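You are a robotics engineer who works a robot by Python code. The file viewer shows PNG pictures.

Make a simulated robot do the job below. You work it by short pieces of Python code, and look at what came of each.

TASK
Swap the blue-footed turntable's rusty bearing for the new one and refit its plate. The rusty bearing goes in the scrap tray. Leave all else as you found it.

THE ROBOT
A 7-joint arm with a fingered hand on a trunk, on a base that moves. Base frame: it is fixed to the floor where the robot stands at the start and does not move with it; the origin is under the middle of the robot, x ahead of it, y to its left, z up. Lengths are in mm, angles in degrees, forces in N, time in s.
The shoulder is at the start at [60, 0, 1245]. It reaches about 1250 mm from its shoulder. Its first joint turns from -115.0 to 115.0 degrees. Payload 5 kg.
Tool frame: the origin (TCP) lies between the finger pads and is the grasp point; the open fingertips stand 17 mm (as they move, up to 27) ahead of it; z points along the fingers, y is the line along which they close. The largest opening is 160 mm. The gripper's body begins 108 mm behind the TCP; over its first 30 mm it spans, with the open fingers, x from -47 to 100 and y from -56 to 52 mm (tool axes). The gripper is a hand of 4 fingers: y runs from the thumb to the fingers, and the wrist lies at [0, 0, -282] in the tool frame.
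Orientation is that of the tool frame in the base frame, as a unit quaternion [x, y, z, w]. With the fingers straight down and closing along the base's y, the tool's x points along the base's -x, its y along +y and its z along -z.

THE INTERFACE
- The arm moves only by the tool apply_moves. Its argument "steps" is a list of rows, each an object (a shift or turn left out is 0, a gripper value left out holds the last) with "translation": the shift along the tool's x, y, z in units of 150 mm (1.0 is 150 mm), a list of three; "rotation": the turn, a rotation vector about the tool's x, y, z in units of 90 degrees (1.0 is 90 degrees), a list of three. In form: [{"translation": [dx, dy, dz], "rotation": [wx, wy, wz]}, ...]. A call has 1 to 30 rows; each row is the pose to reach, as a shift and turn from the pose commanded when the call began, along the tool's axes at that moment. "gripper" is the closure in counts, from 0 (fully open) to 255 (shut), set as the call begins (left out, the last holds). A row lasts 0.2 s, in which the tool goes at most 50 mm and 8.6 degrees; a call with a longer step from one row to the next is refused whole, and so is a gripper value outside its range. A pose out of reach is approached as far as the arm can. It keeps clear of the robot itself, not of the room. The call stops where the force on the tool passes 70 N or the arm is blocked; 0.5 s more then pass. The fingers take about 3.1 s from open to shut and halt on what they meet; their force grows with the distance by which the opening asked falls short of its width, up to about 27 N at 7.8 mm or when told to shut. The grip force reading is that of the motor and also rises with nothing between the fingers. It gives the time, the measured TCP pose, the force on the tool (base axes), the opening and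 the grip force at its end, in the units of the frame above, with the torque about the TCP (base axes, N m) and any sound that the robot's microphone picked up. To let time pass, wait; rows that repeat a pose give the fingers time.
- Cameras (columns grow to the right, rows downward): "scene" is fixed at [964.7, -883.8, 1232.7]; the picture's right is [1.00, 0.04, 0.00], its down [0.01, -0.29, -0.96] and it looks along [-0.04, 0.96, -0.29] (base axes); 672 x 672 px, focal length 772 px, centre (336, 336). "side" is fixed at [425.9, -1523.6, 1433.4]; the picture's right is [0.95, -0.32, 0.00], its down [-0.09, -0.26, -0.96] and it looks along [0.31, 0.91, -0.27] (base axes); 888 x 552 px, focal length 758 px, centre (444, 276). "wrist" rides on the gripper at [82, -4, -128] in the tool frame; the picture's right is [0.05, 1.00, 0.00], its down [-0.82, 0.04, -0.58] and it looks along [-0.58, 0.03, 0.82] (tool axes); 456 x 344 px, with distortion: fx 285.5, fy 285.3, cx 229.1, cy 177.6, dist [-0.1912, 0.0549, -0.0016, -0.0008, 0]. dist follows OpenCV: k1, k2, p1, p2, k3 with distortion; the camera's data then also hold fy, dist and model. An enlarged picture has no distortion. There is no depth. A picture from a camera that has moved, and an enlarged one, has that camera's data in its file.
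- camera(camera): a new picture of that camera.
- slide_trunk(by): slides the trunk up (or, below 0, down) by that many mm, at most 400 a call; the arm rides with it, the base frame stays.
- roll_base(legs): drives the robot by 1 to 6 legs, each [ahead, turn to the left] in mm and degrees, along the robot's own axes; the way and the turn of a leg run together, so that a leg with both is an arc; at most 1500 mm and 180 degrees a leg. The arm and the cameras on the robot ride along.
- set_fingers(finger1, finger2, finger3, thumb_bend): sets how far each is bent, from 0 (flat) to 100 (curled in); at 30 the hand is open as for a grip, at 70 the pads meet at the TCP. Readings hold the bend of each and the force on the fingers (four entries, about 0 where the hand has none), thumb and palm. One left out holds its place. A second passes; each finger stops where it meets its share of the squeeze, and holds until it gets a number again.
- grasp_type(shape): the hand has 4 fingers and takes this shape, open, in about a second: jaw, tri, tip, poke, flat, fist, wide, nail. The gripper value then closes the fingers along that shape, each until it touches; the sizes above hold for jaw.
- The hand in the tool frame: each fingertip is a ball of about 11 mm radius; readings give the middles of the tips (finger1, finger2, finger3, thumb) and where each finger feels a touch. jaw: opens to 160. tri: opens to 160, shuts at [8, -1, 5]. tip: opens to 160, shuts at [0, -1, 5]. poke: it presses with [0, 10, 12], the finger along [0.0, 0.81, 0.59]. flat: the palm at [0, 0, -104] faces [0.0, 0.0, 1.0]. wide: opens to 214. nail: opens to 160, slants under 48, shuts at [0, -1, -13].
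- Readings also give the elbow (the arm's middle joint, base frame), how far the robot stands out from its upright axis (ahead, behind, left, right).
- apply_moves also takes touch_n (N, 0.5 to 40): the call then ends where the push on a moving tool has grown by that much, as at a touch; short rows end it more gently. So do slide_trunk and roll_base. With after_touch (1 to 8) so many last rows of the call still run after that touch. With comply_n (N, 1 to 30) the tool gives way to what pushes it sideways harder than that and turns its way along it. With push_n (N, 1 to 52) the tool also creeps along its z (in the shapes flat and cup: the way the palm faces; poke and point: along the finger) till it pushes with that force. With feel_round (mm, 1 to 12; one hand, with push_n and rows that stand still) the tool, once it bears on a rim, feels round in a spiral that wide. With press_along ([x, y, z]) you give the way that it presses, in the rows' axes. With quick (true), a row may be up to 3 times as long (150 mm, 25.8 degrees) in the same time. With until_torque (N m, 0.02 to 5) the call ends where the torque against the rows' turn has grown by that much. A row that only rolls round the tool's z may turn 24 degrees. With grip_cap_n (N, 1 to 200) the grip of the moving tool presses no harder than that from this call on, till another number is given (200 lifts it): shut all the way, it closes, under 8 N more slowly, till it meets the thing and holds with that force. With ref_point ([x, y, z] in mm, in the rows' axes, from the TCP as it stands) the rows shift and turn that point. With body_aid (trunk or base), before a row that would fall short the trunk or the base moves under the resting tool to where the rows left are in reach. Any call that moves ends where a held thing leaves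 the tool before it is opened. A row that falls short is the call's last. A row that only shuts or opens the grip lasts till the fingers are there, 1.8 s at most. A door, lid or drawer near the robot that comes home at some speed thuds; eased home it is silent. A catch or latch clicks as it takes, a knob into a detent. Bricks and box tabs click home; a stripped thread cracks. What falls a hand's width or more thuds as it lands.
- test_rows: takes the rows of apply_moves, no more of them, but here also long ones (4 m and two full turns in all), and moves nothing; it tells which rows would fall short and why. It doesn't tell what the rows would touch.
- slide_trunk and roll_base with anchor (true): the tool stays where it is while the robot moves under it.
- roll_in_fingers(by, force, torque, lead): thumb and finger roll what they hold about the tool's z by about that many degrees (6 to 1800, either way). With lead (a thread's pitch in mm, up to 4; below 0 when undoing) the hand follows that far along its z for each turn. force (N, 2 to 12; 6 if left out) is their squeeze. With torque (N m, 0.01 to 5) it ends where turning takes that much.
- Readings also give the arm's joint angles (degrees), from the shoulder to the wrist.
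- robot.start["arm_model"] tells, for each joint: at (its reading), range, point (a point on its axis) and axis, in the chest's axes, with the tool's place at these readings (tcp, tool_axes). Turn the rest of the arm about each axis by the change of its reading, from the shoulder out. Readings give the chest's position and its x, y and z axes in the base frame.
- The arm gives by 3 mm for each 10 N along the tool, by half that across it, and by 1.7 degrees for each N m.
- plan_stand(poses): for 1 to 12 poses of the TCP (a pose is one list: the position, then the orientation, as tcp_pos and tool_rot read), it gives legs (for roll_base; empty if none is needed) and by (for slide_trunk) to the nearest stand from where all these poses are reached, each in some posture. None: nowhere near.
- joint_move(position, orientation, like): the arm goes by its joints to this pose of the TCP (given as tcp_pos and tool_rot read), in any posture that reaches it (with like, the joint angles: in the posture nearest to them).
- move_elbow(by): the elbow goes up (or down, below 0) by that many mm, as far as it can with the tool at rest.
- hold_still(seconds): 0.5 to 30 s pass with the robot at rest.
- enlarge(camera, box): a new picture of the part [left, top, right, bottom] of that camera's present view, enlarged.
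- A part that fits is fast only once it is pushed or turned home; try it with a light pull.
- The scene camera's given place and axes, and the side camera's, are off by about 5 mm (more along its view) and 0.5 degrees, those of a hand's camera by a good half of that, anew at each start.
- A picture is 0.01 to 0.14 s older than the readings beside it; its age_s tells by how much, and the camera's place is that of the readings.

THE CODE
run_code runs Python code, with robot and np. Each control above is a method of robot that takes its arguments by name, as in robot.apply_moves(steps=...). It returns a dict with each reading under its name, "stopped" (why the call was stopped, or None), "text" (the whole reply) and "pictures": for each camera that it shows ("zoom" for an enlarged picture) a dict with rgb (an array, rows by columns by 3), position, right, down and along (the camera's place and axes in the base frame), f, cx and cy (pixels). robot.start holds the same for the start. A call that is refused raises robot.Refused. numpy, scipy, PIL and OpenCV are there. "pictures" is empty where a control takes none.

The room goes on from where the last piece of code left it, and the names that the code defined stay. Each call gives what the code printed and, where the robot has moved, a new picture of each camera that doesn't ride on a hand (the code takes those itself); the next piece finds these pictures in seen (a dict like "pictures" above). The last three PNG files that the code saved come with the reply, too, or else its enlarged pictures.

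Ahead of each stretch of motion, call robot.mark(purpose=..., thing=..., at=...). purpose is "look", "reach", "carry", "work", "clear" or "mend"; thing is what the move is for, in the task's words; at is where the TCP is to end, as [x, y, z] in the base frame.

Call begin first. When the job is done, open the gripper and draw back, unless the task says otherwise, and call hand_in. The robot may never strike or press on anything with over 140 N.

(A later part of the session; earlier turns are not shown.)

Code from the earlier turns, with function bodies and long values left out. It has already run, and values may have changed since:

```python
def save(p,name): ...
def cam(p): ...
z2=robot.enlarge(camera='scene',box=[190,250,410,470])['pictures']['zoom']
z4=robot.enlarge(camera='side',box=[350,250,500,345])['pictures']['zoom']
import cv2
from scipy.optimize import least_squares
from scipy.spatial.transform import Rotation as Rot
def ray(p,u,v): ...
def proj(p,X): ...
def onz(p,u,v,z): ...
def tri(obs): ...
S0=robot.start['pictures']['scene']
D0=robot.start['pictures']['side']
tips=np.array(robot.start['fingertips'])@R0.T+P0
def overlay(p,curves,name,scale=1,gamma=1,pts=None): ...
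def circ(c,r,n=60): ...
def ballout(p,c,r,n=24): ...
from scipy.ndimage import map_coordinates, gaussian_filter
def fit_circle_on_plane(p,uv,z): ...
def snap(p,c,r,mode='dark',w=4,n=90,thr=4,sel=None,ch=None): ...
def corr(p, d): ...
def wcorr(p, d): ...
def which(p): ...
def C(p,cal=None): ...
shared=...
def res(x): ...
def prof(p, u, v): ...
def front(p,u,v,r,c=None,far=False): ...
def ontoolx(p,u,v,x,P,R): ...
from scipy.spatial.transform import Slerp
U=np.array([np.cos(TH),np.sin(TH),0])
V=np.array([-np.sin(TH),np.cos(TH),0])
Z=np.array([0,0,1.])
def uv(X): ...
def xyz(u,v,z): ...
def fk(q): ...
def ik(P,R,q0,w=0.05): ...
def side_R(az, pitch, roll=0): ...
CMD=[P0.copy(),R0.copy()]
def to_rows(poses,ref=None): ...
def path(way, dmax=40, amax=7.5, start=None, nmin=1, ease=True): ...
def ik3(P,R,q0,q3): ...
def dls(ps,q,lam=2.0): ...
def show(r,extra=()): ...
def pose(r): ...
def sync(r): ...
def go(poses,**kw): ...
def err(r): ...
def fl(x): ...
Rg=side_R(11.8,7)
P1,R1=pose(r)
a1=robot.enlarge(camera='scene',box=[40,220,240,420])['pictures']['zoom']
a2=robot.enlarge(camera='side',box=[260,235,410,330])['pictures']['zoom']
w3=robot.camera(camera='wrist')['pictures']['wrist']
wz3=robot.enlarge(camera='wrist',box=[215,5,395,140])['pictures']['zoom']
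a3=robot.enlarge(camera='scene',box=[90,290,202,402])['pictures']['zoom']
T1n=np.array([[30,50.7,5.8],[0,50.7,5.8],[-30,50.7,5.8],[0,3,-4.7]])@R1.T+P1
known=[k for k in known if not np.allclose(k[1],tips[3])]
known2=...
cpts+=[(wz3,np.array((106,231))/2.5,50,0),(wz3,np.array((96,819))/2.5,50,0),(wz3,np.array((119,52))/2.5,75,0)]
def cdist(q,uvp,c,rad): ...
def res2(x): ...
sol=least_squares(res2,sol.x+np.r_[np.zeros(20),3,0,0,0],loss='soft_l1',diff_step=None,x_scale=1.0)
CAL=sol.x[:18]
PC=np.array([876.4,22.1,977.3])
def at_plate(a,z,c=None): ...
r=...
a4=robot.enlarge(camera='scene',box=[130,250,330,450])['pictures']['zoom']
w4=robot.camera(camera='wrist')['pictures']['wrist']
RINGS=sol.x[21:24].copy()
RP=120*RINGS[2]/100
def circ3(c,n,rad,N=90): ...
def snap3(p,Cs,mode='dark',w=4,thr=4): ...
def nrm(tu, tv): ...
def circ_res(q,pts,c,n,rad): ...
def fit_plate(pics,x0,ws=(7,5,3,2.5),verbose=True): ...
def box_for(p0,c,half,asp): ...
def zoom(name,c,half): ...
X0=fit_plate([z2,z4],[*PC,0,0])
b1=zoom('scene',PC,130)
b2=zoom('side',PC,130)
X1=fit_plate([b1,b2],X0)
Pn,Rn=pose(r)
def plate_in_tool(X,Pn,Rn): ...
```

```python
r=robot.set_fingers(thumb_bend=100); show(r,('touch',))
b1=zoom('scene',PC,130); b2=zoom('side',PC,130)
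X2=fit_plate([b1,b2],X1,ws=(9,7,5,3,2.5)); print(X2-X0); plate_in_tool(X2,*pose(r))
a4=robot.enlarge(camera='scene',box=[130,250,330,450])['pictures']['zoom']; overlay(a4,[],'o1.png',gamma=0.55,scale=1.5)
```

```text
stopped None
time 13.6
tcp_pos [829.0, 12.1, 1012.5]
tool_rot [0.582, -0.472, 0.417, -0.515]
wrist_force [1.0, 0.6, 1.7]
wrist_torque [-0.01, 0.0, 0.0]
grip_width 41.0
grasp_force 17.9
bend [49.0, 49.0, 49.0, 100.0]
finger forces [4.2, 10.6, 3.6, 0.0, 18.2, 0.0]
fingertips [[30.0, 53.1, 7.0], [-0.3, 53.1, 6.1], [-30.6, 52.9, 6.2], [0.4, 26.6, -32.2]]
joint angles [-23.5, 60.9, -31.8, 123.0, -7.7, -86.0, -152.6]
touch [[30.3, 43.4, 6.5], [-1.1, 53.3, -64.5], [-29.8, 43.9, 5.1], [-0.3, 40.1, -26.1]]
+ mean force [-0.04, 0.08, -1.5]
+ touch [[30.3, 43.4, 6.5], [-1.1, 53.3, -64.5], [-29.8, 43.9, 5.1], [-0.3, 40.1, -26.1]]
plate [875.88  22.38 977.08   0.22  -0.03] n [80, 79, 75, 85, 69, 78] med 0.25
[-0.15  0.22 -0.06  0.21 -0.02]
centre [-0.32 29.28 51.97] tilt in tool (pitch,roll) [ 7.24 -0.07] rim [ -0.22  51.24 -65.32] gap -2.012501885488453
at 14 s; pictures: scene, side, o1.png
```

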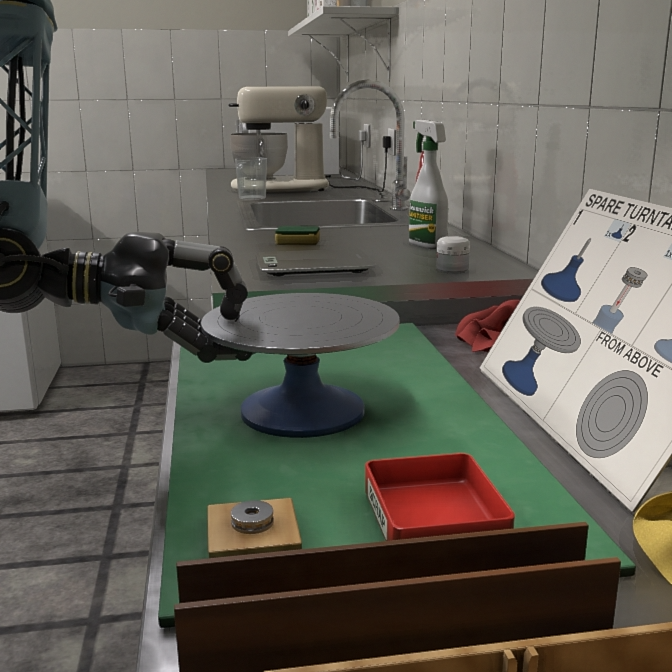

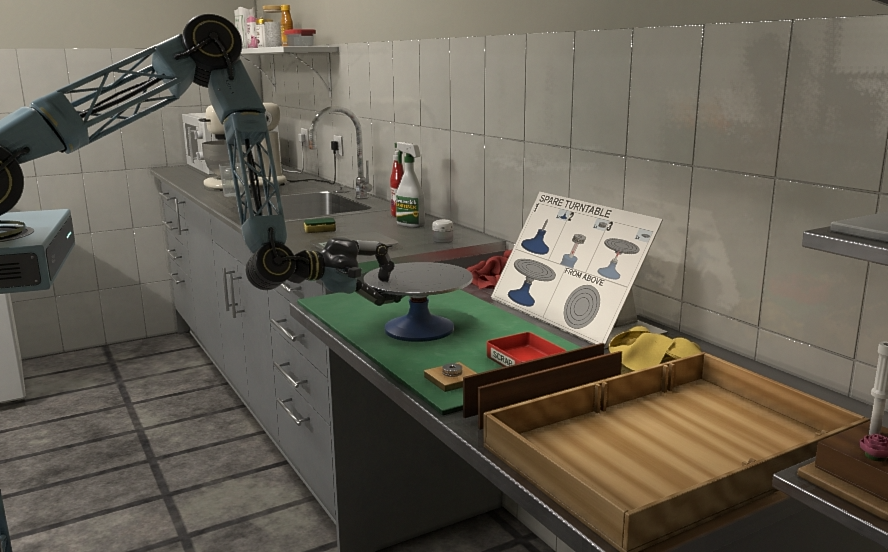

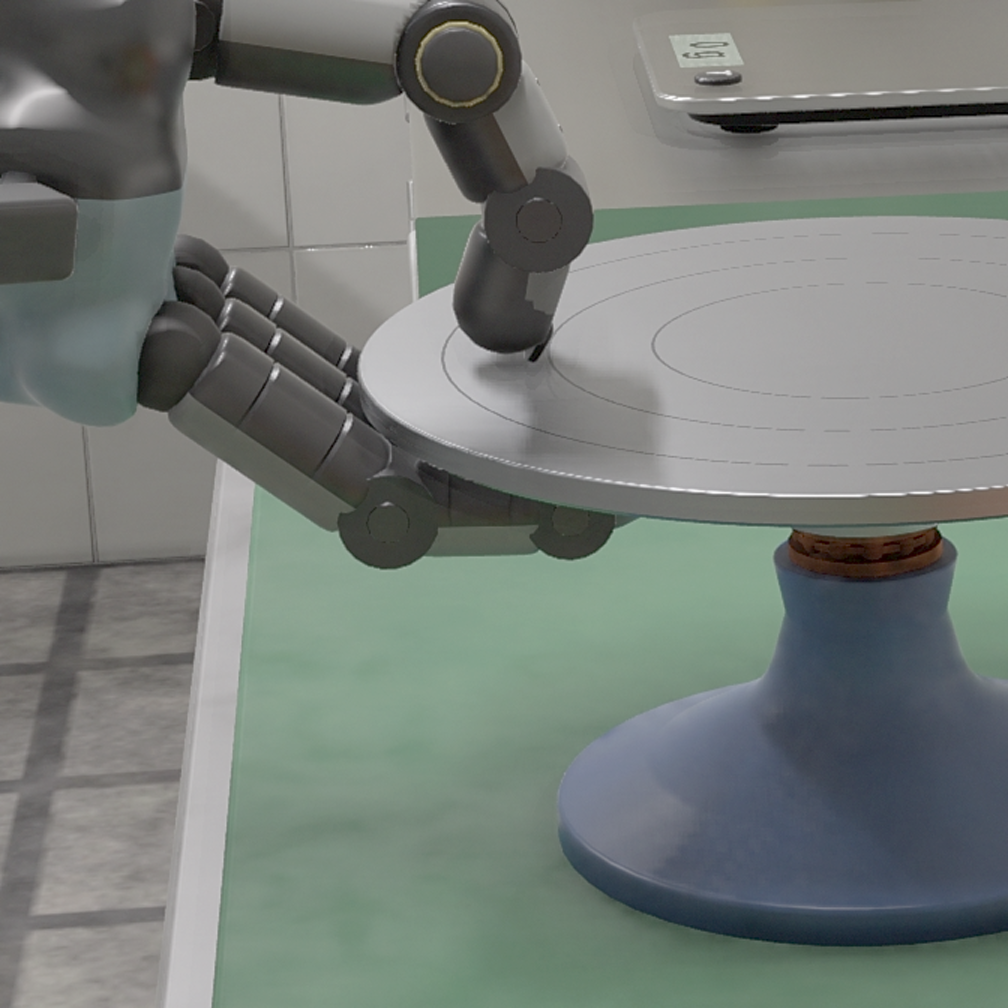

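```python
CMD[1]=Rg.copy()
robot.mark(purpose='carry',thing="turntable's plate",at=fl(CMD[0]+Z*55))
def rot_about(P,R,c,rv):
    Q=Rot.from_rotvec(np.radians(rv)).as_matrix(); return c+Q@(P-c),Q@R
hubc=X0[:3]-Z*25
Pa,Ra=CMD[0].copy(),CMD[1].copy()
ps=[]
for t in (.2,.45,.75,1.0):
    p,R=rot_about(Pa,Ra,hubc,-V*1.0*min(1,t*1.5)); ps.append((p+Z*9*t,R))
r=go(ps,touch_n=16); show(r); print(err(r))
def look_plate(Xg,r,ws=(12,9,7,5,3,2.5),name='o1.png'):
    b1=zoom('scene',Xg[:3],130); b2=zoom('side',Xg[:3],130)
    X=fit_plate([b1,b2],Xg,ws=ws); print('vs seat',X-X0); plate_in_tool(X,*pose(r))
    overlay(C(b1),[circ3(X[:3],nrm(*X[3:]),a,60) for a in (RINGS[0],RP)],name,gamma=0.6,scale=1.4)
    return X
X3=look_plate(X0+[0,0,5,0,0],r)
```

```text
stopped None
time 14.9
tcp_pos [828.4, 11.9, 1016.9]
tool_rot [0.579, -0.468, 0.422, -0.517]
wrist_force [0.0, -0.5, -7.8]
wrist_torque [-0.07, 0.24, -0.01]
grip_width 44.9
grasp_force 12.0
bend [48.0, 48.0, 48.0, 98.0]
finger forces [5.9, 5.6, 4.7, 0.1, 7.9, 0.0]
fingertips [[29.6, 53.7, 6.9], [0.1, 54.6, 6.7], [-30.3, 54.2, 6.1], [0.2, 27.4, -37.8]]
joint angles [-23.7, 60.7, -32.0, 123.3, -7.5, -86.6, -152.8]
+ touch [[30.1, 46.4, 5.9], [0.2, 45.1, 5.0], [-29.7, 46.2, 5.5], [4.6, 41.1, -30.5]]
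+ joints allow a turn about the tool's z of [360.0, -70.0]
(array([-0.1 ,  0.71, -2.16]), array([-0.32,  0.19,  0.06]))
plate [877.83  18.21 981.7   -0.51   1.73] n [22, 40, 12, 5, 32, 16] med 1.2
vs seat [ 1.8  -3.96  4.56 -0.51  1.74]
centre [ 3.82 29.6  53.21] tilt in tool (pitch,roll) [5.74 2.01] rim [ -0.29  48.34 -64.56] gap 0.8362932524544513
at 15 s; pictures: scene, side, o1.png
```

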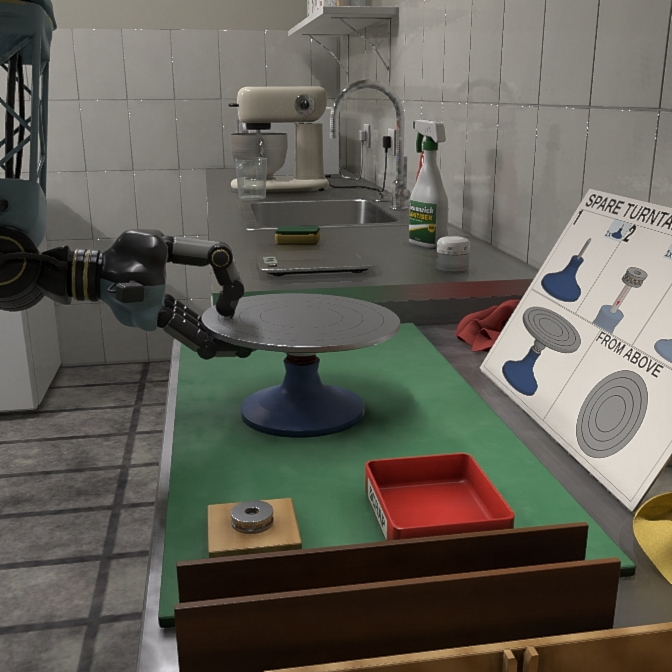

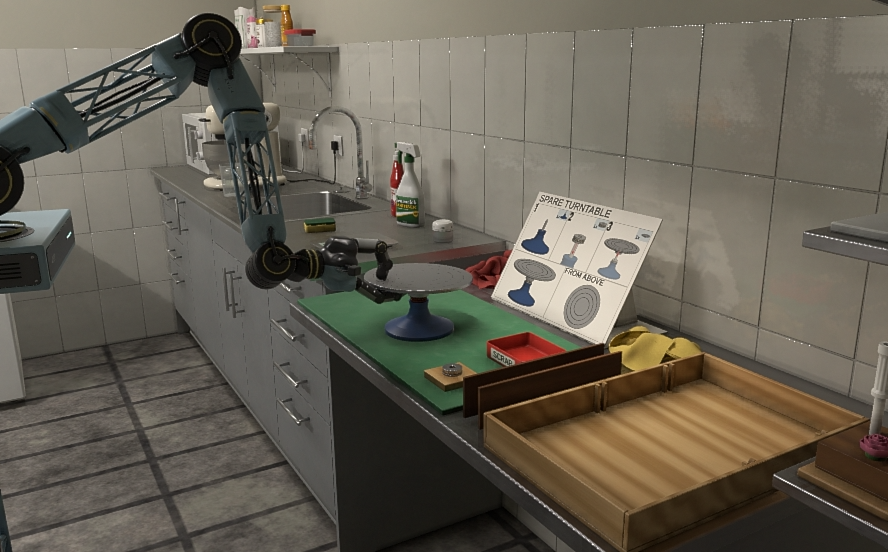

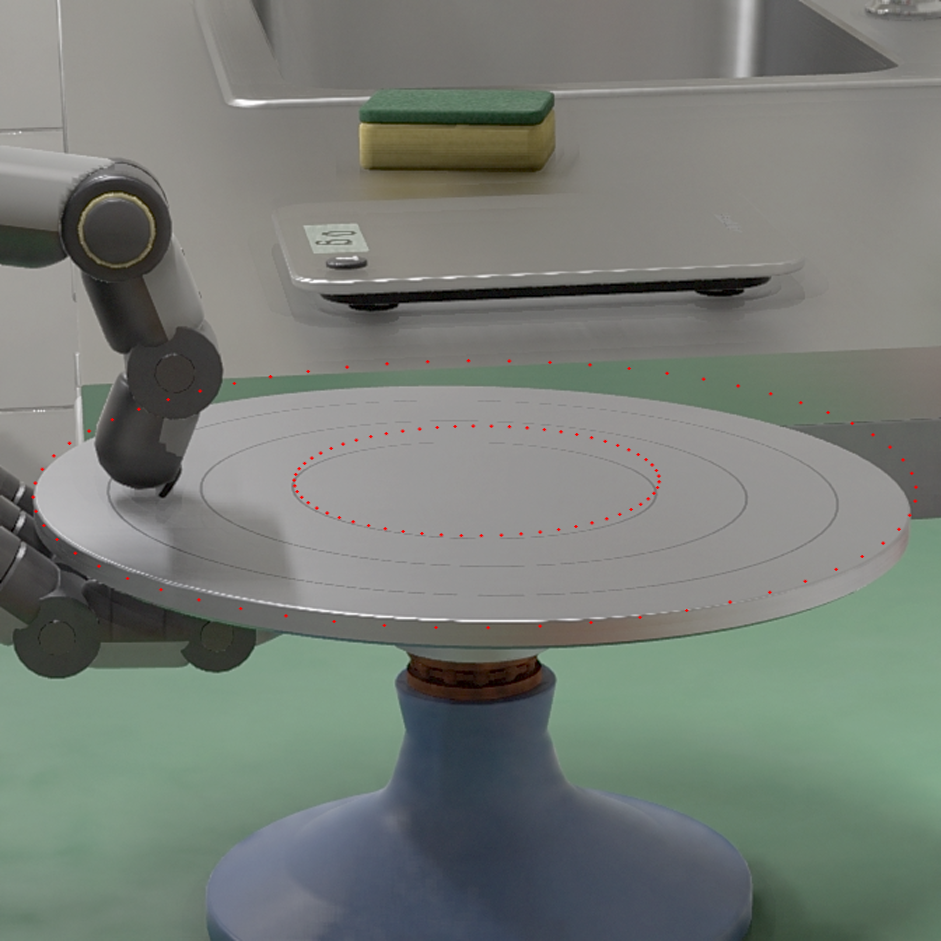

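```python
from scipy.ndimage import distance_transform_edt
from scipy.optimize import minimize
def ridge_map(p):
    g=p['rgb'].astype(float).mean(2); g1=gaussian_filter(g,0.8)
    bh=cv2.morphologyEx(g1.astype(np.float32),cv2.MORPH_BLACKHAT,cv2.getStructuringElement(cv2.MORPH_ELLIPSE,(7,7)))
    rgb=p['rgb'].astype(float); sat=gaussian_filter(rgb.max(2)-rgb.min(2),1.5)
    m=(bh>5)&(sat<16)&(gaussian_filter(g,3)>55)
    return distance_transform_edt(~m)
def coarse_plate(pics,x0,spread=(4,4,6,2.5,2.5),N=40,seed=0):
    qs_=[C(p) for p in pics]; D=[ridge_map(p) for p in pics]; rng=np.random.default_rng(seed)
    def f(x):
        out=[]
        for q,d in zip(qs_,D):
            L=proj(q,np.vstack([circ3(x[:3],nrm(*x[3:]),rad,40) for rad in RINGS]))
            out.append(map_coordinates(d,[L[:,1],L[:,0]],order=1,mode='nearest'))
        return np.concatenate(out)
    best=None
    for i in range(N):
        xs=np.array(x0,float)+(rng.normal(size=5)*spread if i else 0)
        s=least_squares(lambda d:f(xs+d),np.zeros(5),loss='cauchy',f_scale=3,diff_step=None,max_nfev=30)
        if best is None or s.cost<best[0]: best=(s.cost,xs+s.x)
    return best[1]
def look_plate(Xg,r,name='o1.png'):
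    global b1,b2
    b1=zoom('scene',Xg[:3],130); b2=zoom('side',Xg[:3],130)
    X=fit_plate([b1,b2],coarse_plate([b1,b2],Xg),ws=(4,3,2.5)); print('vs seat',X-X0,'uv',uv(X[:3]-X0[:3]))
    if r is not None: plate_in_tool(X,*pose(r))
    overlay(C(b1),[circ3(X[:3],nrm(*X[3:]),a,60) for a in (RINGS[0],RP)],name,gamma=0.6,scale=1.4)
    return X
X3=look_plate(X0+[0,0,2,-2,0],r)
```

```text
plate [876.81  22.54 977.63  -2.16  -0.31] n [82, 81, 72, 84, 68, 76] med 0.24
vs seat [ 0.78  0.38  0.49 -2.17 -0.3 ] uv [0.84 0.21 0.49]
centre [-0.65 33.63 53.55] tilt in tool (pitch,roll) [ 4.09 -0.04] rim [ -0.32  49.11 -64.77] gap 0.07716118389722396
at 15 s; pictures: o1.png
```

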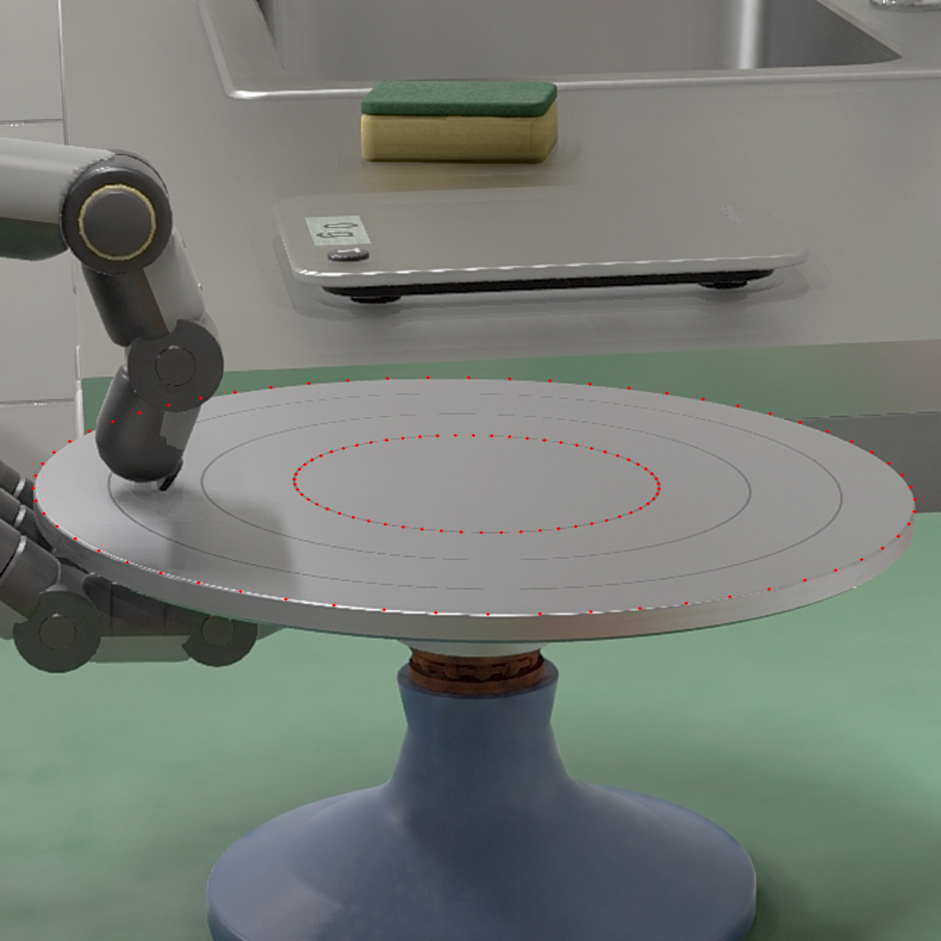

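```python
r=robot.set_fingers(finger1=54,finger2=54,finger3=54); show(r)
X4=look_plate(X0+[0,0,6,0,0],r)
```

```text
stopped None
time 15.8
tcp_pos [828.4, 12.1, 1016.7]
tool_rot [0.58, -0.471, 0.42, -0.515]
wrist_force [0.1, 0.5, -11.1]
wrist_torque [-0.1, 0.48, -0.04]
grip_width 49.1
grasp_force 31.7
bend [48.0, 48.0, 48.0, 100.0]
finger forces [10.7, 16.2, 10.0, 0.0, 26.3, 0.1]
fingertips [[29.6, 53.7, 6.9], [0.3, 55.5, 5.8], [-30.3, 54.1, 6.0], [0.4, 29.1, -43.8]]
joint angles [-23.7, 60.5, -32.0, 123.4, -7.7, -86.1, -152.5]
+ mean force [1.41, -0.58, -10.81]
+ touch [[30.0, 45.7, 6.1], [-0.1, 54.2, -63.8], [-29.9, 47.5, 4.5], [2.0, 43.4, -40.0]]
plate [875.83  22.6  978.58  -0.87  -0.12] n [83, 83, 74, 86, 76, 72] med 0.24
vs seat [-0.2   0.43  1.44 -0.87 -0.11] uv [-0.11  0.46  1.44]
centre [-0.71 32.19 52.69] tilt in tool (pitch,roll) [ 5.83 -0.  ] rim [ -0.15  51.25 -65.1 ] gap -1.9072442955459818
at 16 s; pictures: scene, side, o1.png
```

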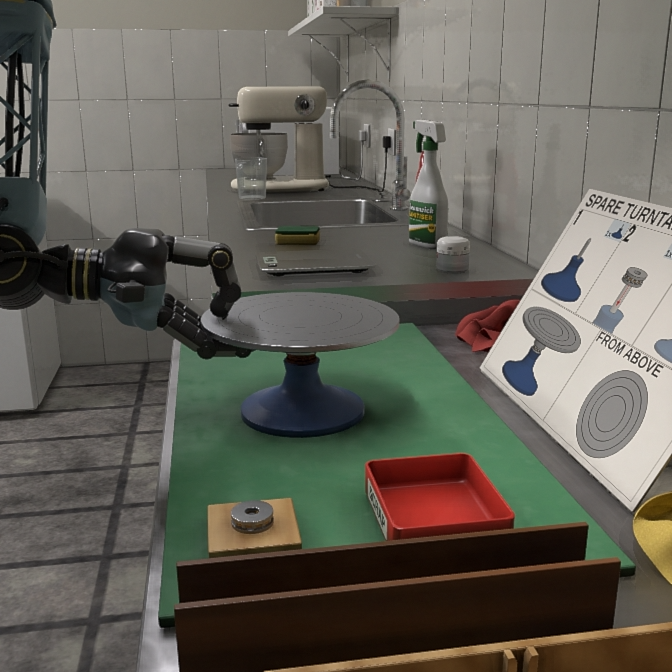

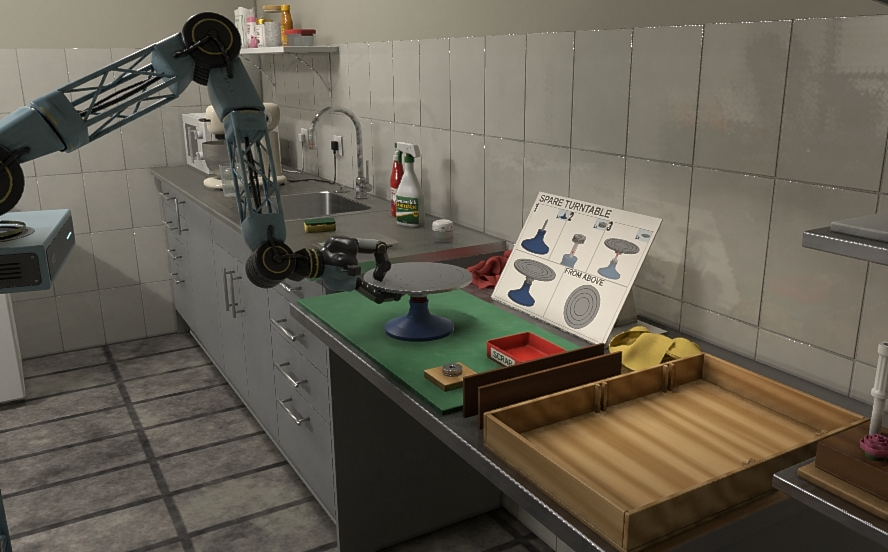

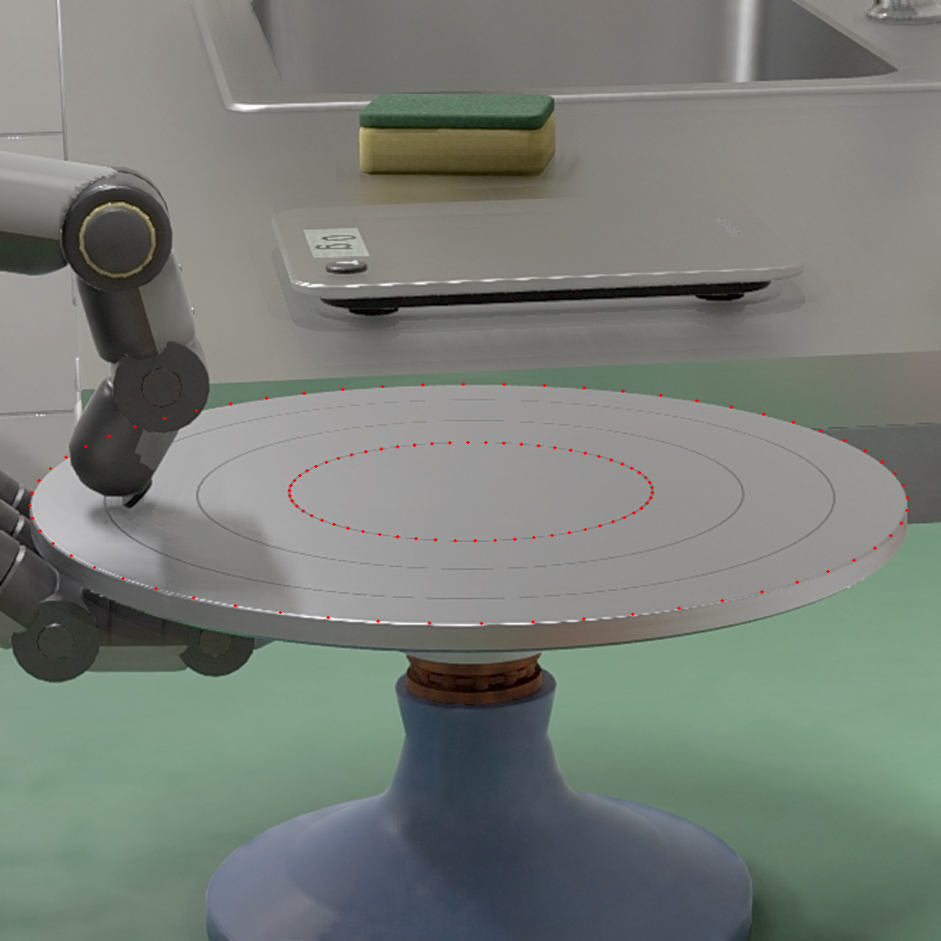

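```python
Pa,Ra=CMD[0].copy(),CMD[1].copy()
ps=[]
for t in (.15,.4,.7,1.0):
    p,R=rot_about(Pa,Ra,hubc,-V*0.8*min(1,t*2.5)); ps.append((p+Z*17*t,R))
r=go(ps,touch_n=8); show(r); print(err(r))
X5=look_plate(X4+[0,0,17,0.8,0],r)
```

```text
stopped None
time 17.1
tcp_pos [827.5, 11.3, 1034.2]
tool_rot [0.577, -0.469, 0.421, -0.52]
wrist_force [0.1, 0.6, -10.5]
wrist_torque [-0.05, 0.48, 0.06]
grip_width 51.7
grasp_force 27.8
bend [48.0, 48.0, 48.0, 100.0]
finger forces [9.7, 15.3, 9.0, 0.0, 22.3, 0.0]
fingertips [[29.6, 53.7, 6.9], [0.3, 55.5, 5.8], [-30.3, 54.1, 6.0], [-0.3, 28.8, -47.1]]
joint angles [-24.1, 59.0, -32.7, 124.2, -8.1, -86.2, -152.3]
+ touch [[30.0, 45.6, 6.2], [0.2, 54.5, -64.4], [-29.7, 46.3, 4.7], [1.0, 44.0, -43.8]]
+ joints allow a turn about the tool's z of [360.0, -70.0]
(array([-0.09,  0.3 , -1.17]), array([-0.06,  0.84,  0.09]))
plate [875.22  21.93 995.42   0.15  -0.04] n [79, 79, 72, 86, 86, 66] med 0.24
vs seat [-0.81 -0.24 18.27  0.15 -0.04] uv [-0.84 -0.07 18.27]
centre [-0.49 33.43 52.69] tilt in tool (pitch,roll) [ 6.19 -0.16] rim [ -0.24  53.23 -64.98] gap -3.497117245181483
at 17 s; pictures: scene, side, o1.png
```

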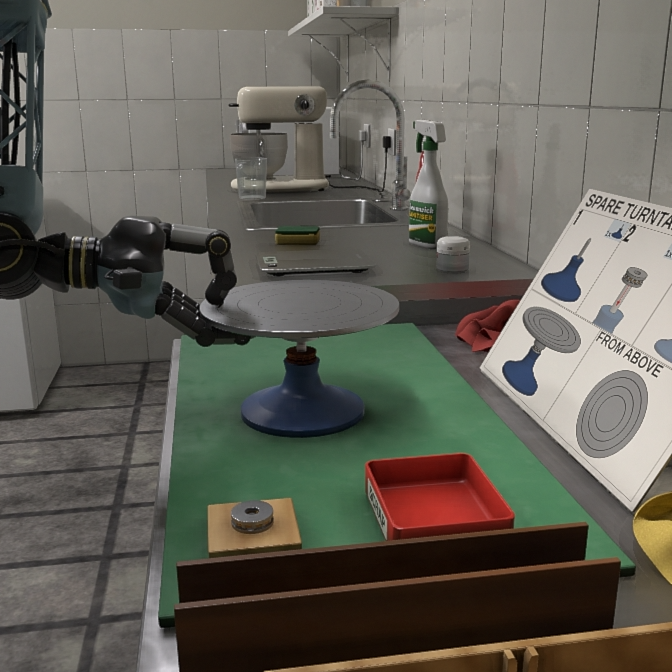

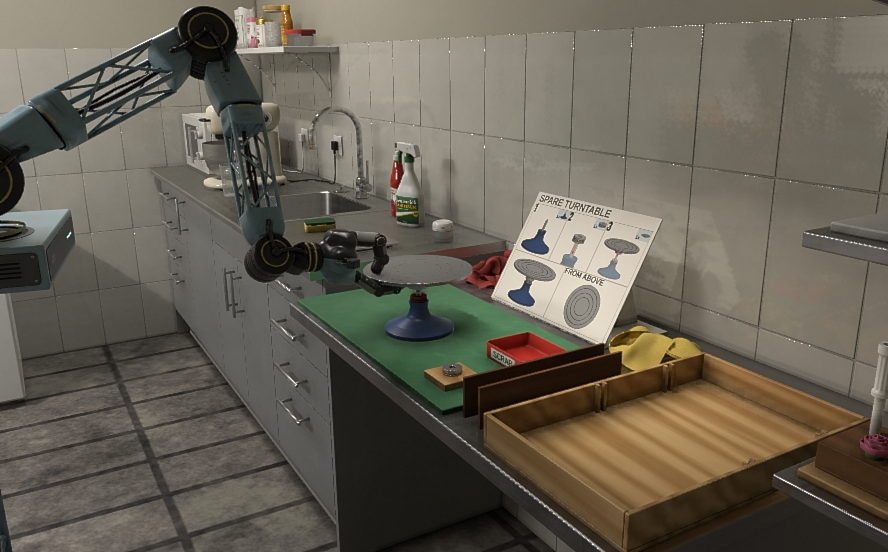

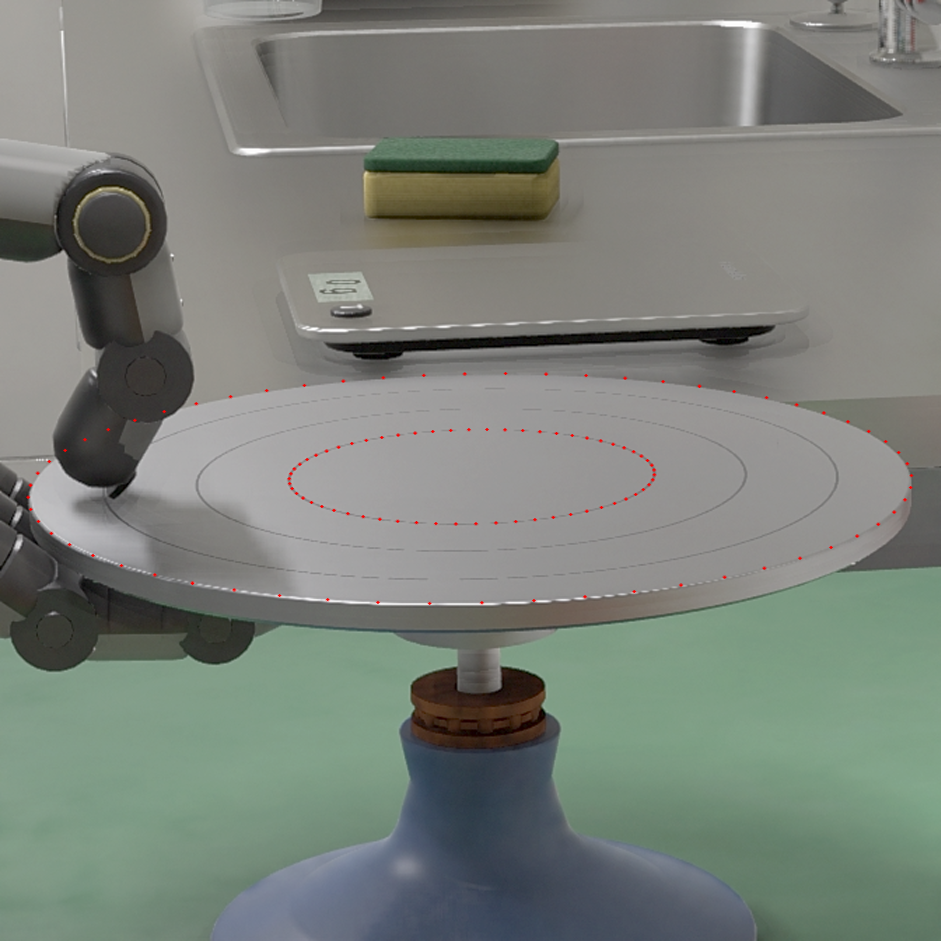

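```python
Pa,Ra=CMD[0].copy(),CMD[1].copy()
r=go([(Pa+Z*t+U*0.06*t,Ra) for t in (1.5,3,4.5,6,7.5,9)],touch_n=8); show(r); print(err(r))
X6=look_plate(X5+[0,0,9,0,0],r)
```

```text
stopped None
time 18.7
tcp_pos [827.2, 11.5, 1044.8]
tool_rot [0.573, -0.467, 0.425, -0.523]
wrist_force [-0.3, 0.0, -11.0]
wrist_torque [-0.13, 0.55, 0.02]
grip_width 52.0
grasp_force 32.3
bend [48.0, 48.0, 48.0, 100.0]
finger forces [10.5, 17.7, 9.7, 0.0, 26.4, 0.0]
fingertips [[29.6, 53.7, 6.9], [0.3, 55.5, 5.8], [-30.3, 54.1, 6.0], [-0.3, 28.8, -47.1]]
joint angles [-24.3, 58.2, -33.1, 124.6, -8.2, -86.3, -152.1]
+ touch [[30.6, 45.1, 5.6], [-0.2, 53.5, -64.2], [-29.9, 47.2, 5.1], [1.1, 43.7, -45.4]]
+ joints allow a turn about the tool's z of [360.0, -70.0]
(array([-0.92,  0.39,  0.43]), array([ 0.06,  0.11, -0.09]))
plate [ 875.58   22.14 1006.66    0.84    0.02] n [78, 81, 73, 86, 83, 66] med 0.25
vs seat [-0.45 -0.03 29.51  0.84  0.03] uv [-0.44  0.06 29.51]
centre [-0.54 33.41 52.84] tilt in tool (pitch,roll) [ 6.14 -0.06] rim [  0.07  53.1  -64.84] gap -3.3206184631189757
at 19 s; pictures: scene, side, o1.png
```

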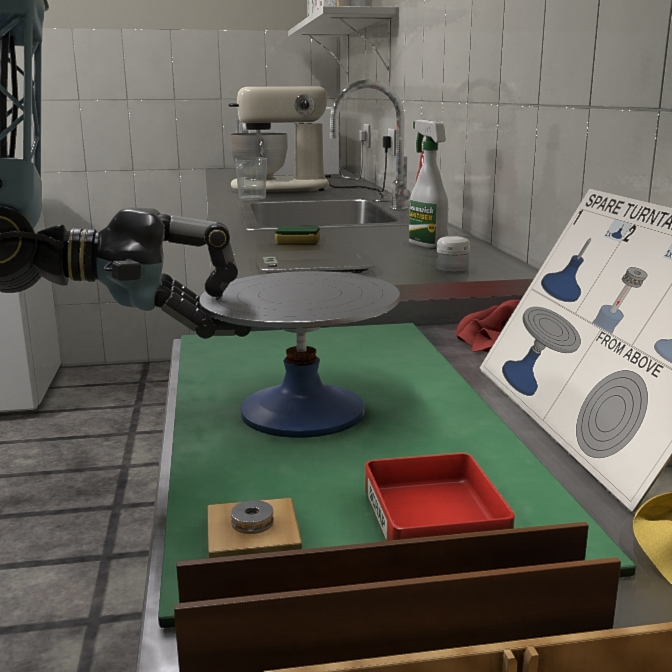

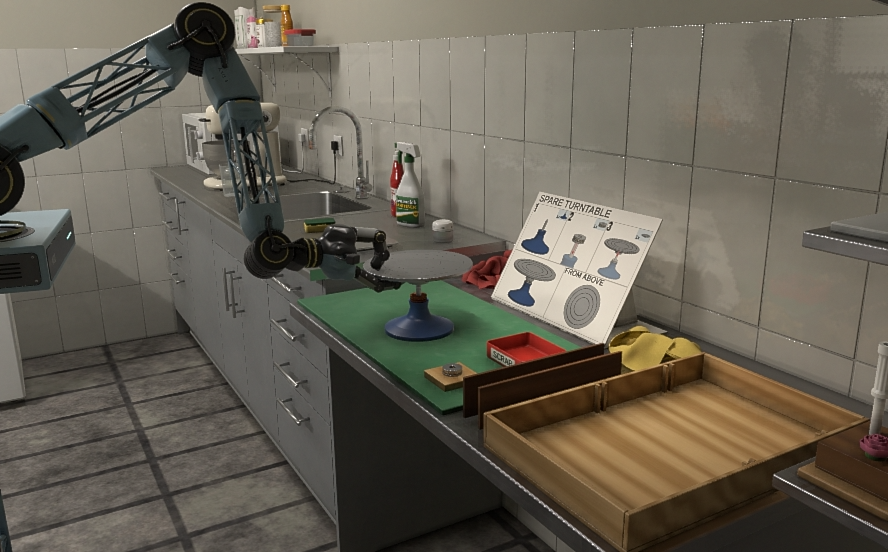

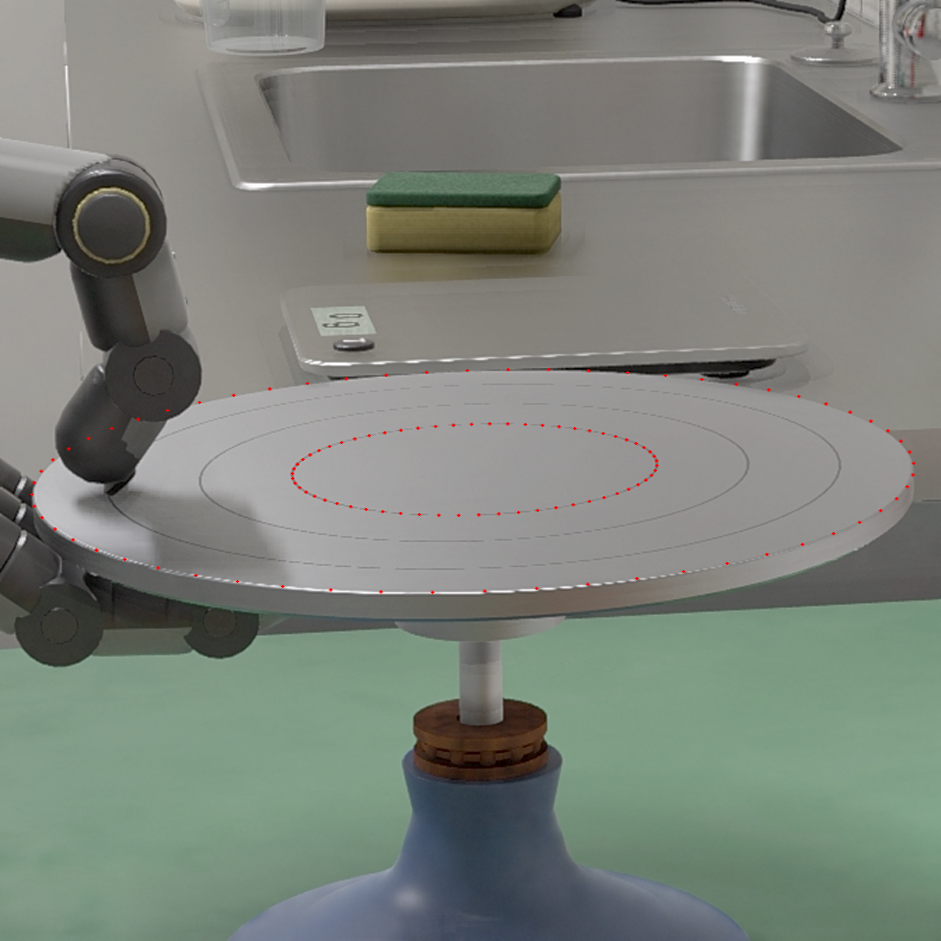

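```python
PIN=np.array([-0.5,33.4,52.8]); Rc=side_R(11.8,6.15)
def tcp_for_plate(c,R=None,pin=None):
    R=Rc if R is None else R; pin=PIN if pin is None else pin
    return np.array(c)-R@pin
ZMAT=853.0
DOWN=xyz(762,60,ZMAT+42.5)
way=[(tcp_for_plate(X0[:3]+Z*42),Rc),(tcp_for_plate(X0[:3]+Z*57),Rc)]
ps1=[(way[0][0]-Z*6,Slerp([0,1],Rot.from_matrix([CMD[1],Rc]))(.5).as_matrix()),way[0],(way[0][0]+Z*8,Rc)]
ps2=path([(tcp_for_plate(X0[:3]+Z*62+V*12-U*5),Rc),(tcp_for_plate(xyz(800,-25,1030)),Rc),(tcp_for_plate(xyz(768,48,975)),Rc),(tcp_for_plate(DOWN+Z*12),Rc)],dmax=20,start=ps1[-1])
ps=ps1+ps2; print(len(ps))
for p,R in ps: print(uv(p+R@PIN-X0[:3]),end=' ')
t=robot.test_rows(steps=to_rows(ps)); print(t['text'])
t2=robot.test_rows(steps=to_rows(ps+[(tcp_for_plate(DOWN),Rc),(tcp_for_plate(DOWN)-U*95,Rc)])); print(t2['text'])
if t['text'].startswith('every') and t2['text'].startswith('every'):
    robot.mark(purpose='carry',thing="turntable's plate",at=fl(tcp_for_plate(DOWN)))
    r=go(ps); show(r,('elbow',)); print(err(r))
    X7=look_plate(np.r_[DOWN+Z*12,0,0],r)
```

```text
21
[ 0.32  0.   36.41] [-0.  0. 42.] [-0.  0. 50.] [-2.56  6.25 58.25] [-9.84 22.88 61.89] [-18.02  40.46  61.34] [-26.39  57.93  60.44] [-34.84  75.35  59.23] [-43.28  92.74  57.72] [-51.65 110.14  55.87] [-59.83 127.58  53.59] [-67.59 144.85  49.57] [-74.72 161.19  41.98] [-81.3  176.43  31.98] [-87.29 190.3   19.84] [-92.38 201.87   5.19] [-95.77 208.93 -12.49] [-98.09 213.58 -31.17] [-99.54 216.45 -50.29] [-100.    217.35  -63.82] [-100.05  217.45  -69.64] every row is in reach
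fingertips at the last pose, as now bent (base frame): [[692.0, 176.0, 892.0], [685.0, 205.0, 891.0], [679.0, 234.0, 892.0], [636.0, 195.0, 923.0]]
every row is in reach
fingertips at the last pose, as now bent (base frame): [[599.0, 156.0, 880.0], [592.0, 185.0, 879.0], [586.0, 215.0, 880.0], [543.0, 175.0, 911.0]]
stopped None
time 23.4
tcp_pos [685.3, 205.3, 946.7]
tool_rot [0.577, -0.469, 0.422, -0.519]
wrist_force [-0.3, 0.2, -10.9]
wrist_torque [-0.11, 0.53, -0.03]
grip_width 52.1
grasp_force 27.0
bend [48.0, 48.0, 48.0, 100.0]
finger forces [9.4, 14.9, 8.9, 0.1, 20.3, 0.0]
fingertips [[29.6, 53.7, 6.9], [0.3, 55.5, 5.8], [-30.3, 54.1, 6.0], [-0.3, 28.8, -47.1]]
joint angles [-50.2, 68.5, -25.3, 133.1, 23.2, -91.2, -150.8]
elbow [377.4, 357.0, 1389.1]
+ touch [[30.0, 45.9, 5.9], [-0.4, 54.2, -63.9], [-30.0, 46.2, 5.1], [1.5, 43.8, -46.6]]
+ joints allow a turn about the tool's z of [320.0, -60.0]
(array([-0.55,  1.23,  0.34]), array([ 0.01, -0.1 , -0.02]))
plate [733.46 212.99 908.98   0.06  -0.18] n [82, 85, 76, 87, 87, 68] med 0.25
vs seat [-142.57  190.82  -68.16    0.06   -0.17] uv [-100.53  215.95  -68.16]
centre [ 2.3  32.37 52.42] tilt in tool (pitch,roll) [ 6.11 -0.17] rim [ -0.35  52.02 -65.24] gap -2.624216507331689
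at 23 s; pictures: scene, side, o1.png
```

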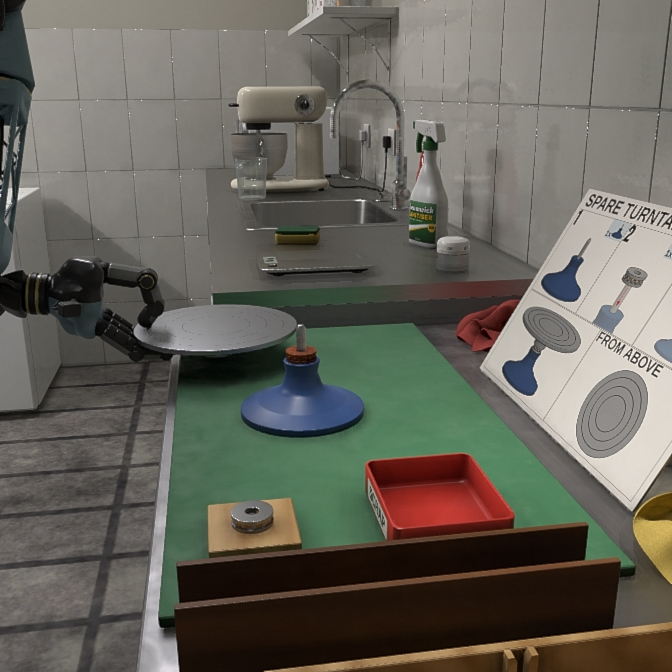

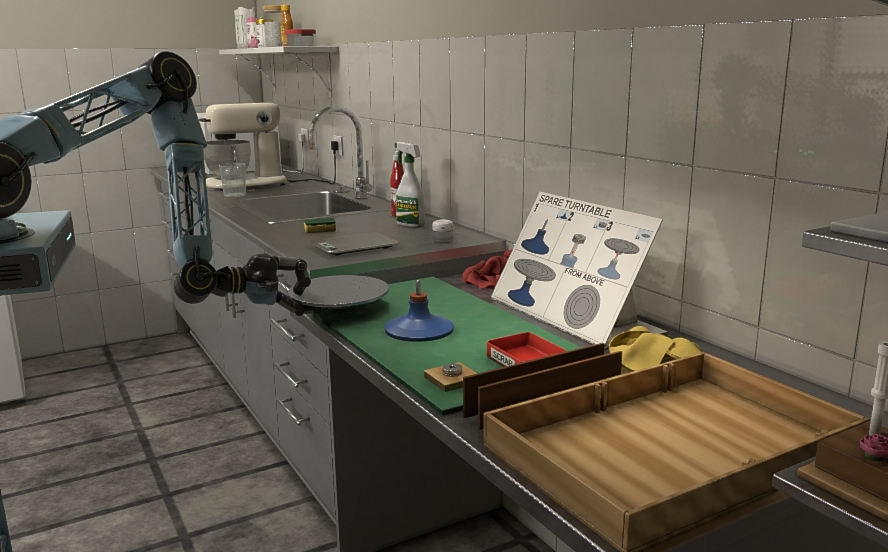

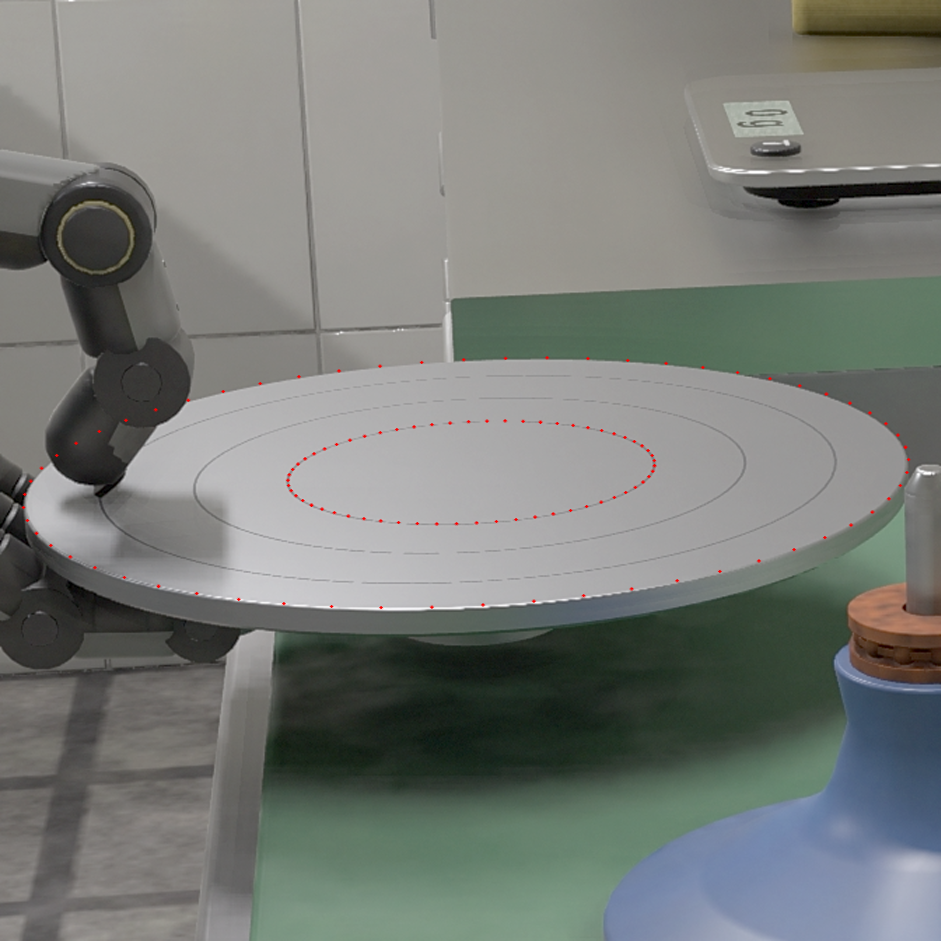

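```python
Pa,Ra=CMD[0].copy(),CMD[1].copy()
r=go([(Pa-Z*t,Ra) for t in (4,8,10.5,12,13.5,15,16.5,18,19.5)],touch_n=7); show(r); print(Pa-pose(r)[0])
X8=look_plate(np.r_[DOWN,0,0],r)
```

```text
stopped stopped in row 9: the force on the tool changed by as much as was asked; the commanded pose now lies on the row's line, as far along as the tool got
time 25.9
tcp_pos [682.5, 204.8, 929.9]
tool_rot [0.577, -0.469, 0.422, -0.519]
wrist_force [-0.4, -1.4, -6.3]
wrist_torque [-0.12, 0.5, -0.01]
grip_width 52.3
grasp_force 34.6
bend [49.0, 49.0, 49.0, 100.0]
finger forces [10.2, 19.3, 9.3, 0.0, 30.8, 0.0]
fingertips [[29.8, 52.2, 7.2], [0.2, 52.0, 5.6], [-29.8, 52.2, 6.4], [-0.2, 28.4, -49.2]]
joint angles [-50.1, 70.7, -24.6, 131.7, 24.3, -91.8, -150.5]
+ touch [[30.0, 44.3, 6.5], [-0.2, 53.8, -64.0], [-29.9, 44.7, 4.8], [1.1, 43.4, -46.4]]
+ joints allow a turn about the tool's z of [310.0, -60.0]
+ stopped in row 9 the force on the tool changed by as much as was asked; the commanded pose now lies on the row's line, as far along as the tool got
[ 3.35 -0.73 16.46]
plate [732.62 212.7  896.96   2.46  -0.17] n [86, 86, 77, 87, 88, 69] med 0.24
vs seat [-143.41  190.53  -80.18    2.46   -0.16] uv [-101.41  215.83  -80.18]
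centre [ 2.5  27.41 53.87] tilt in tool (pitch,roll) [ 8.51 -0.16] rim [ -0.12  51.96 -62.87] gap -1.2989731806209184
at 26 s; pictures: scene, side, o1.png
```

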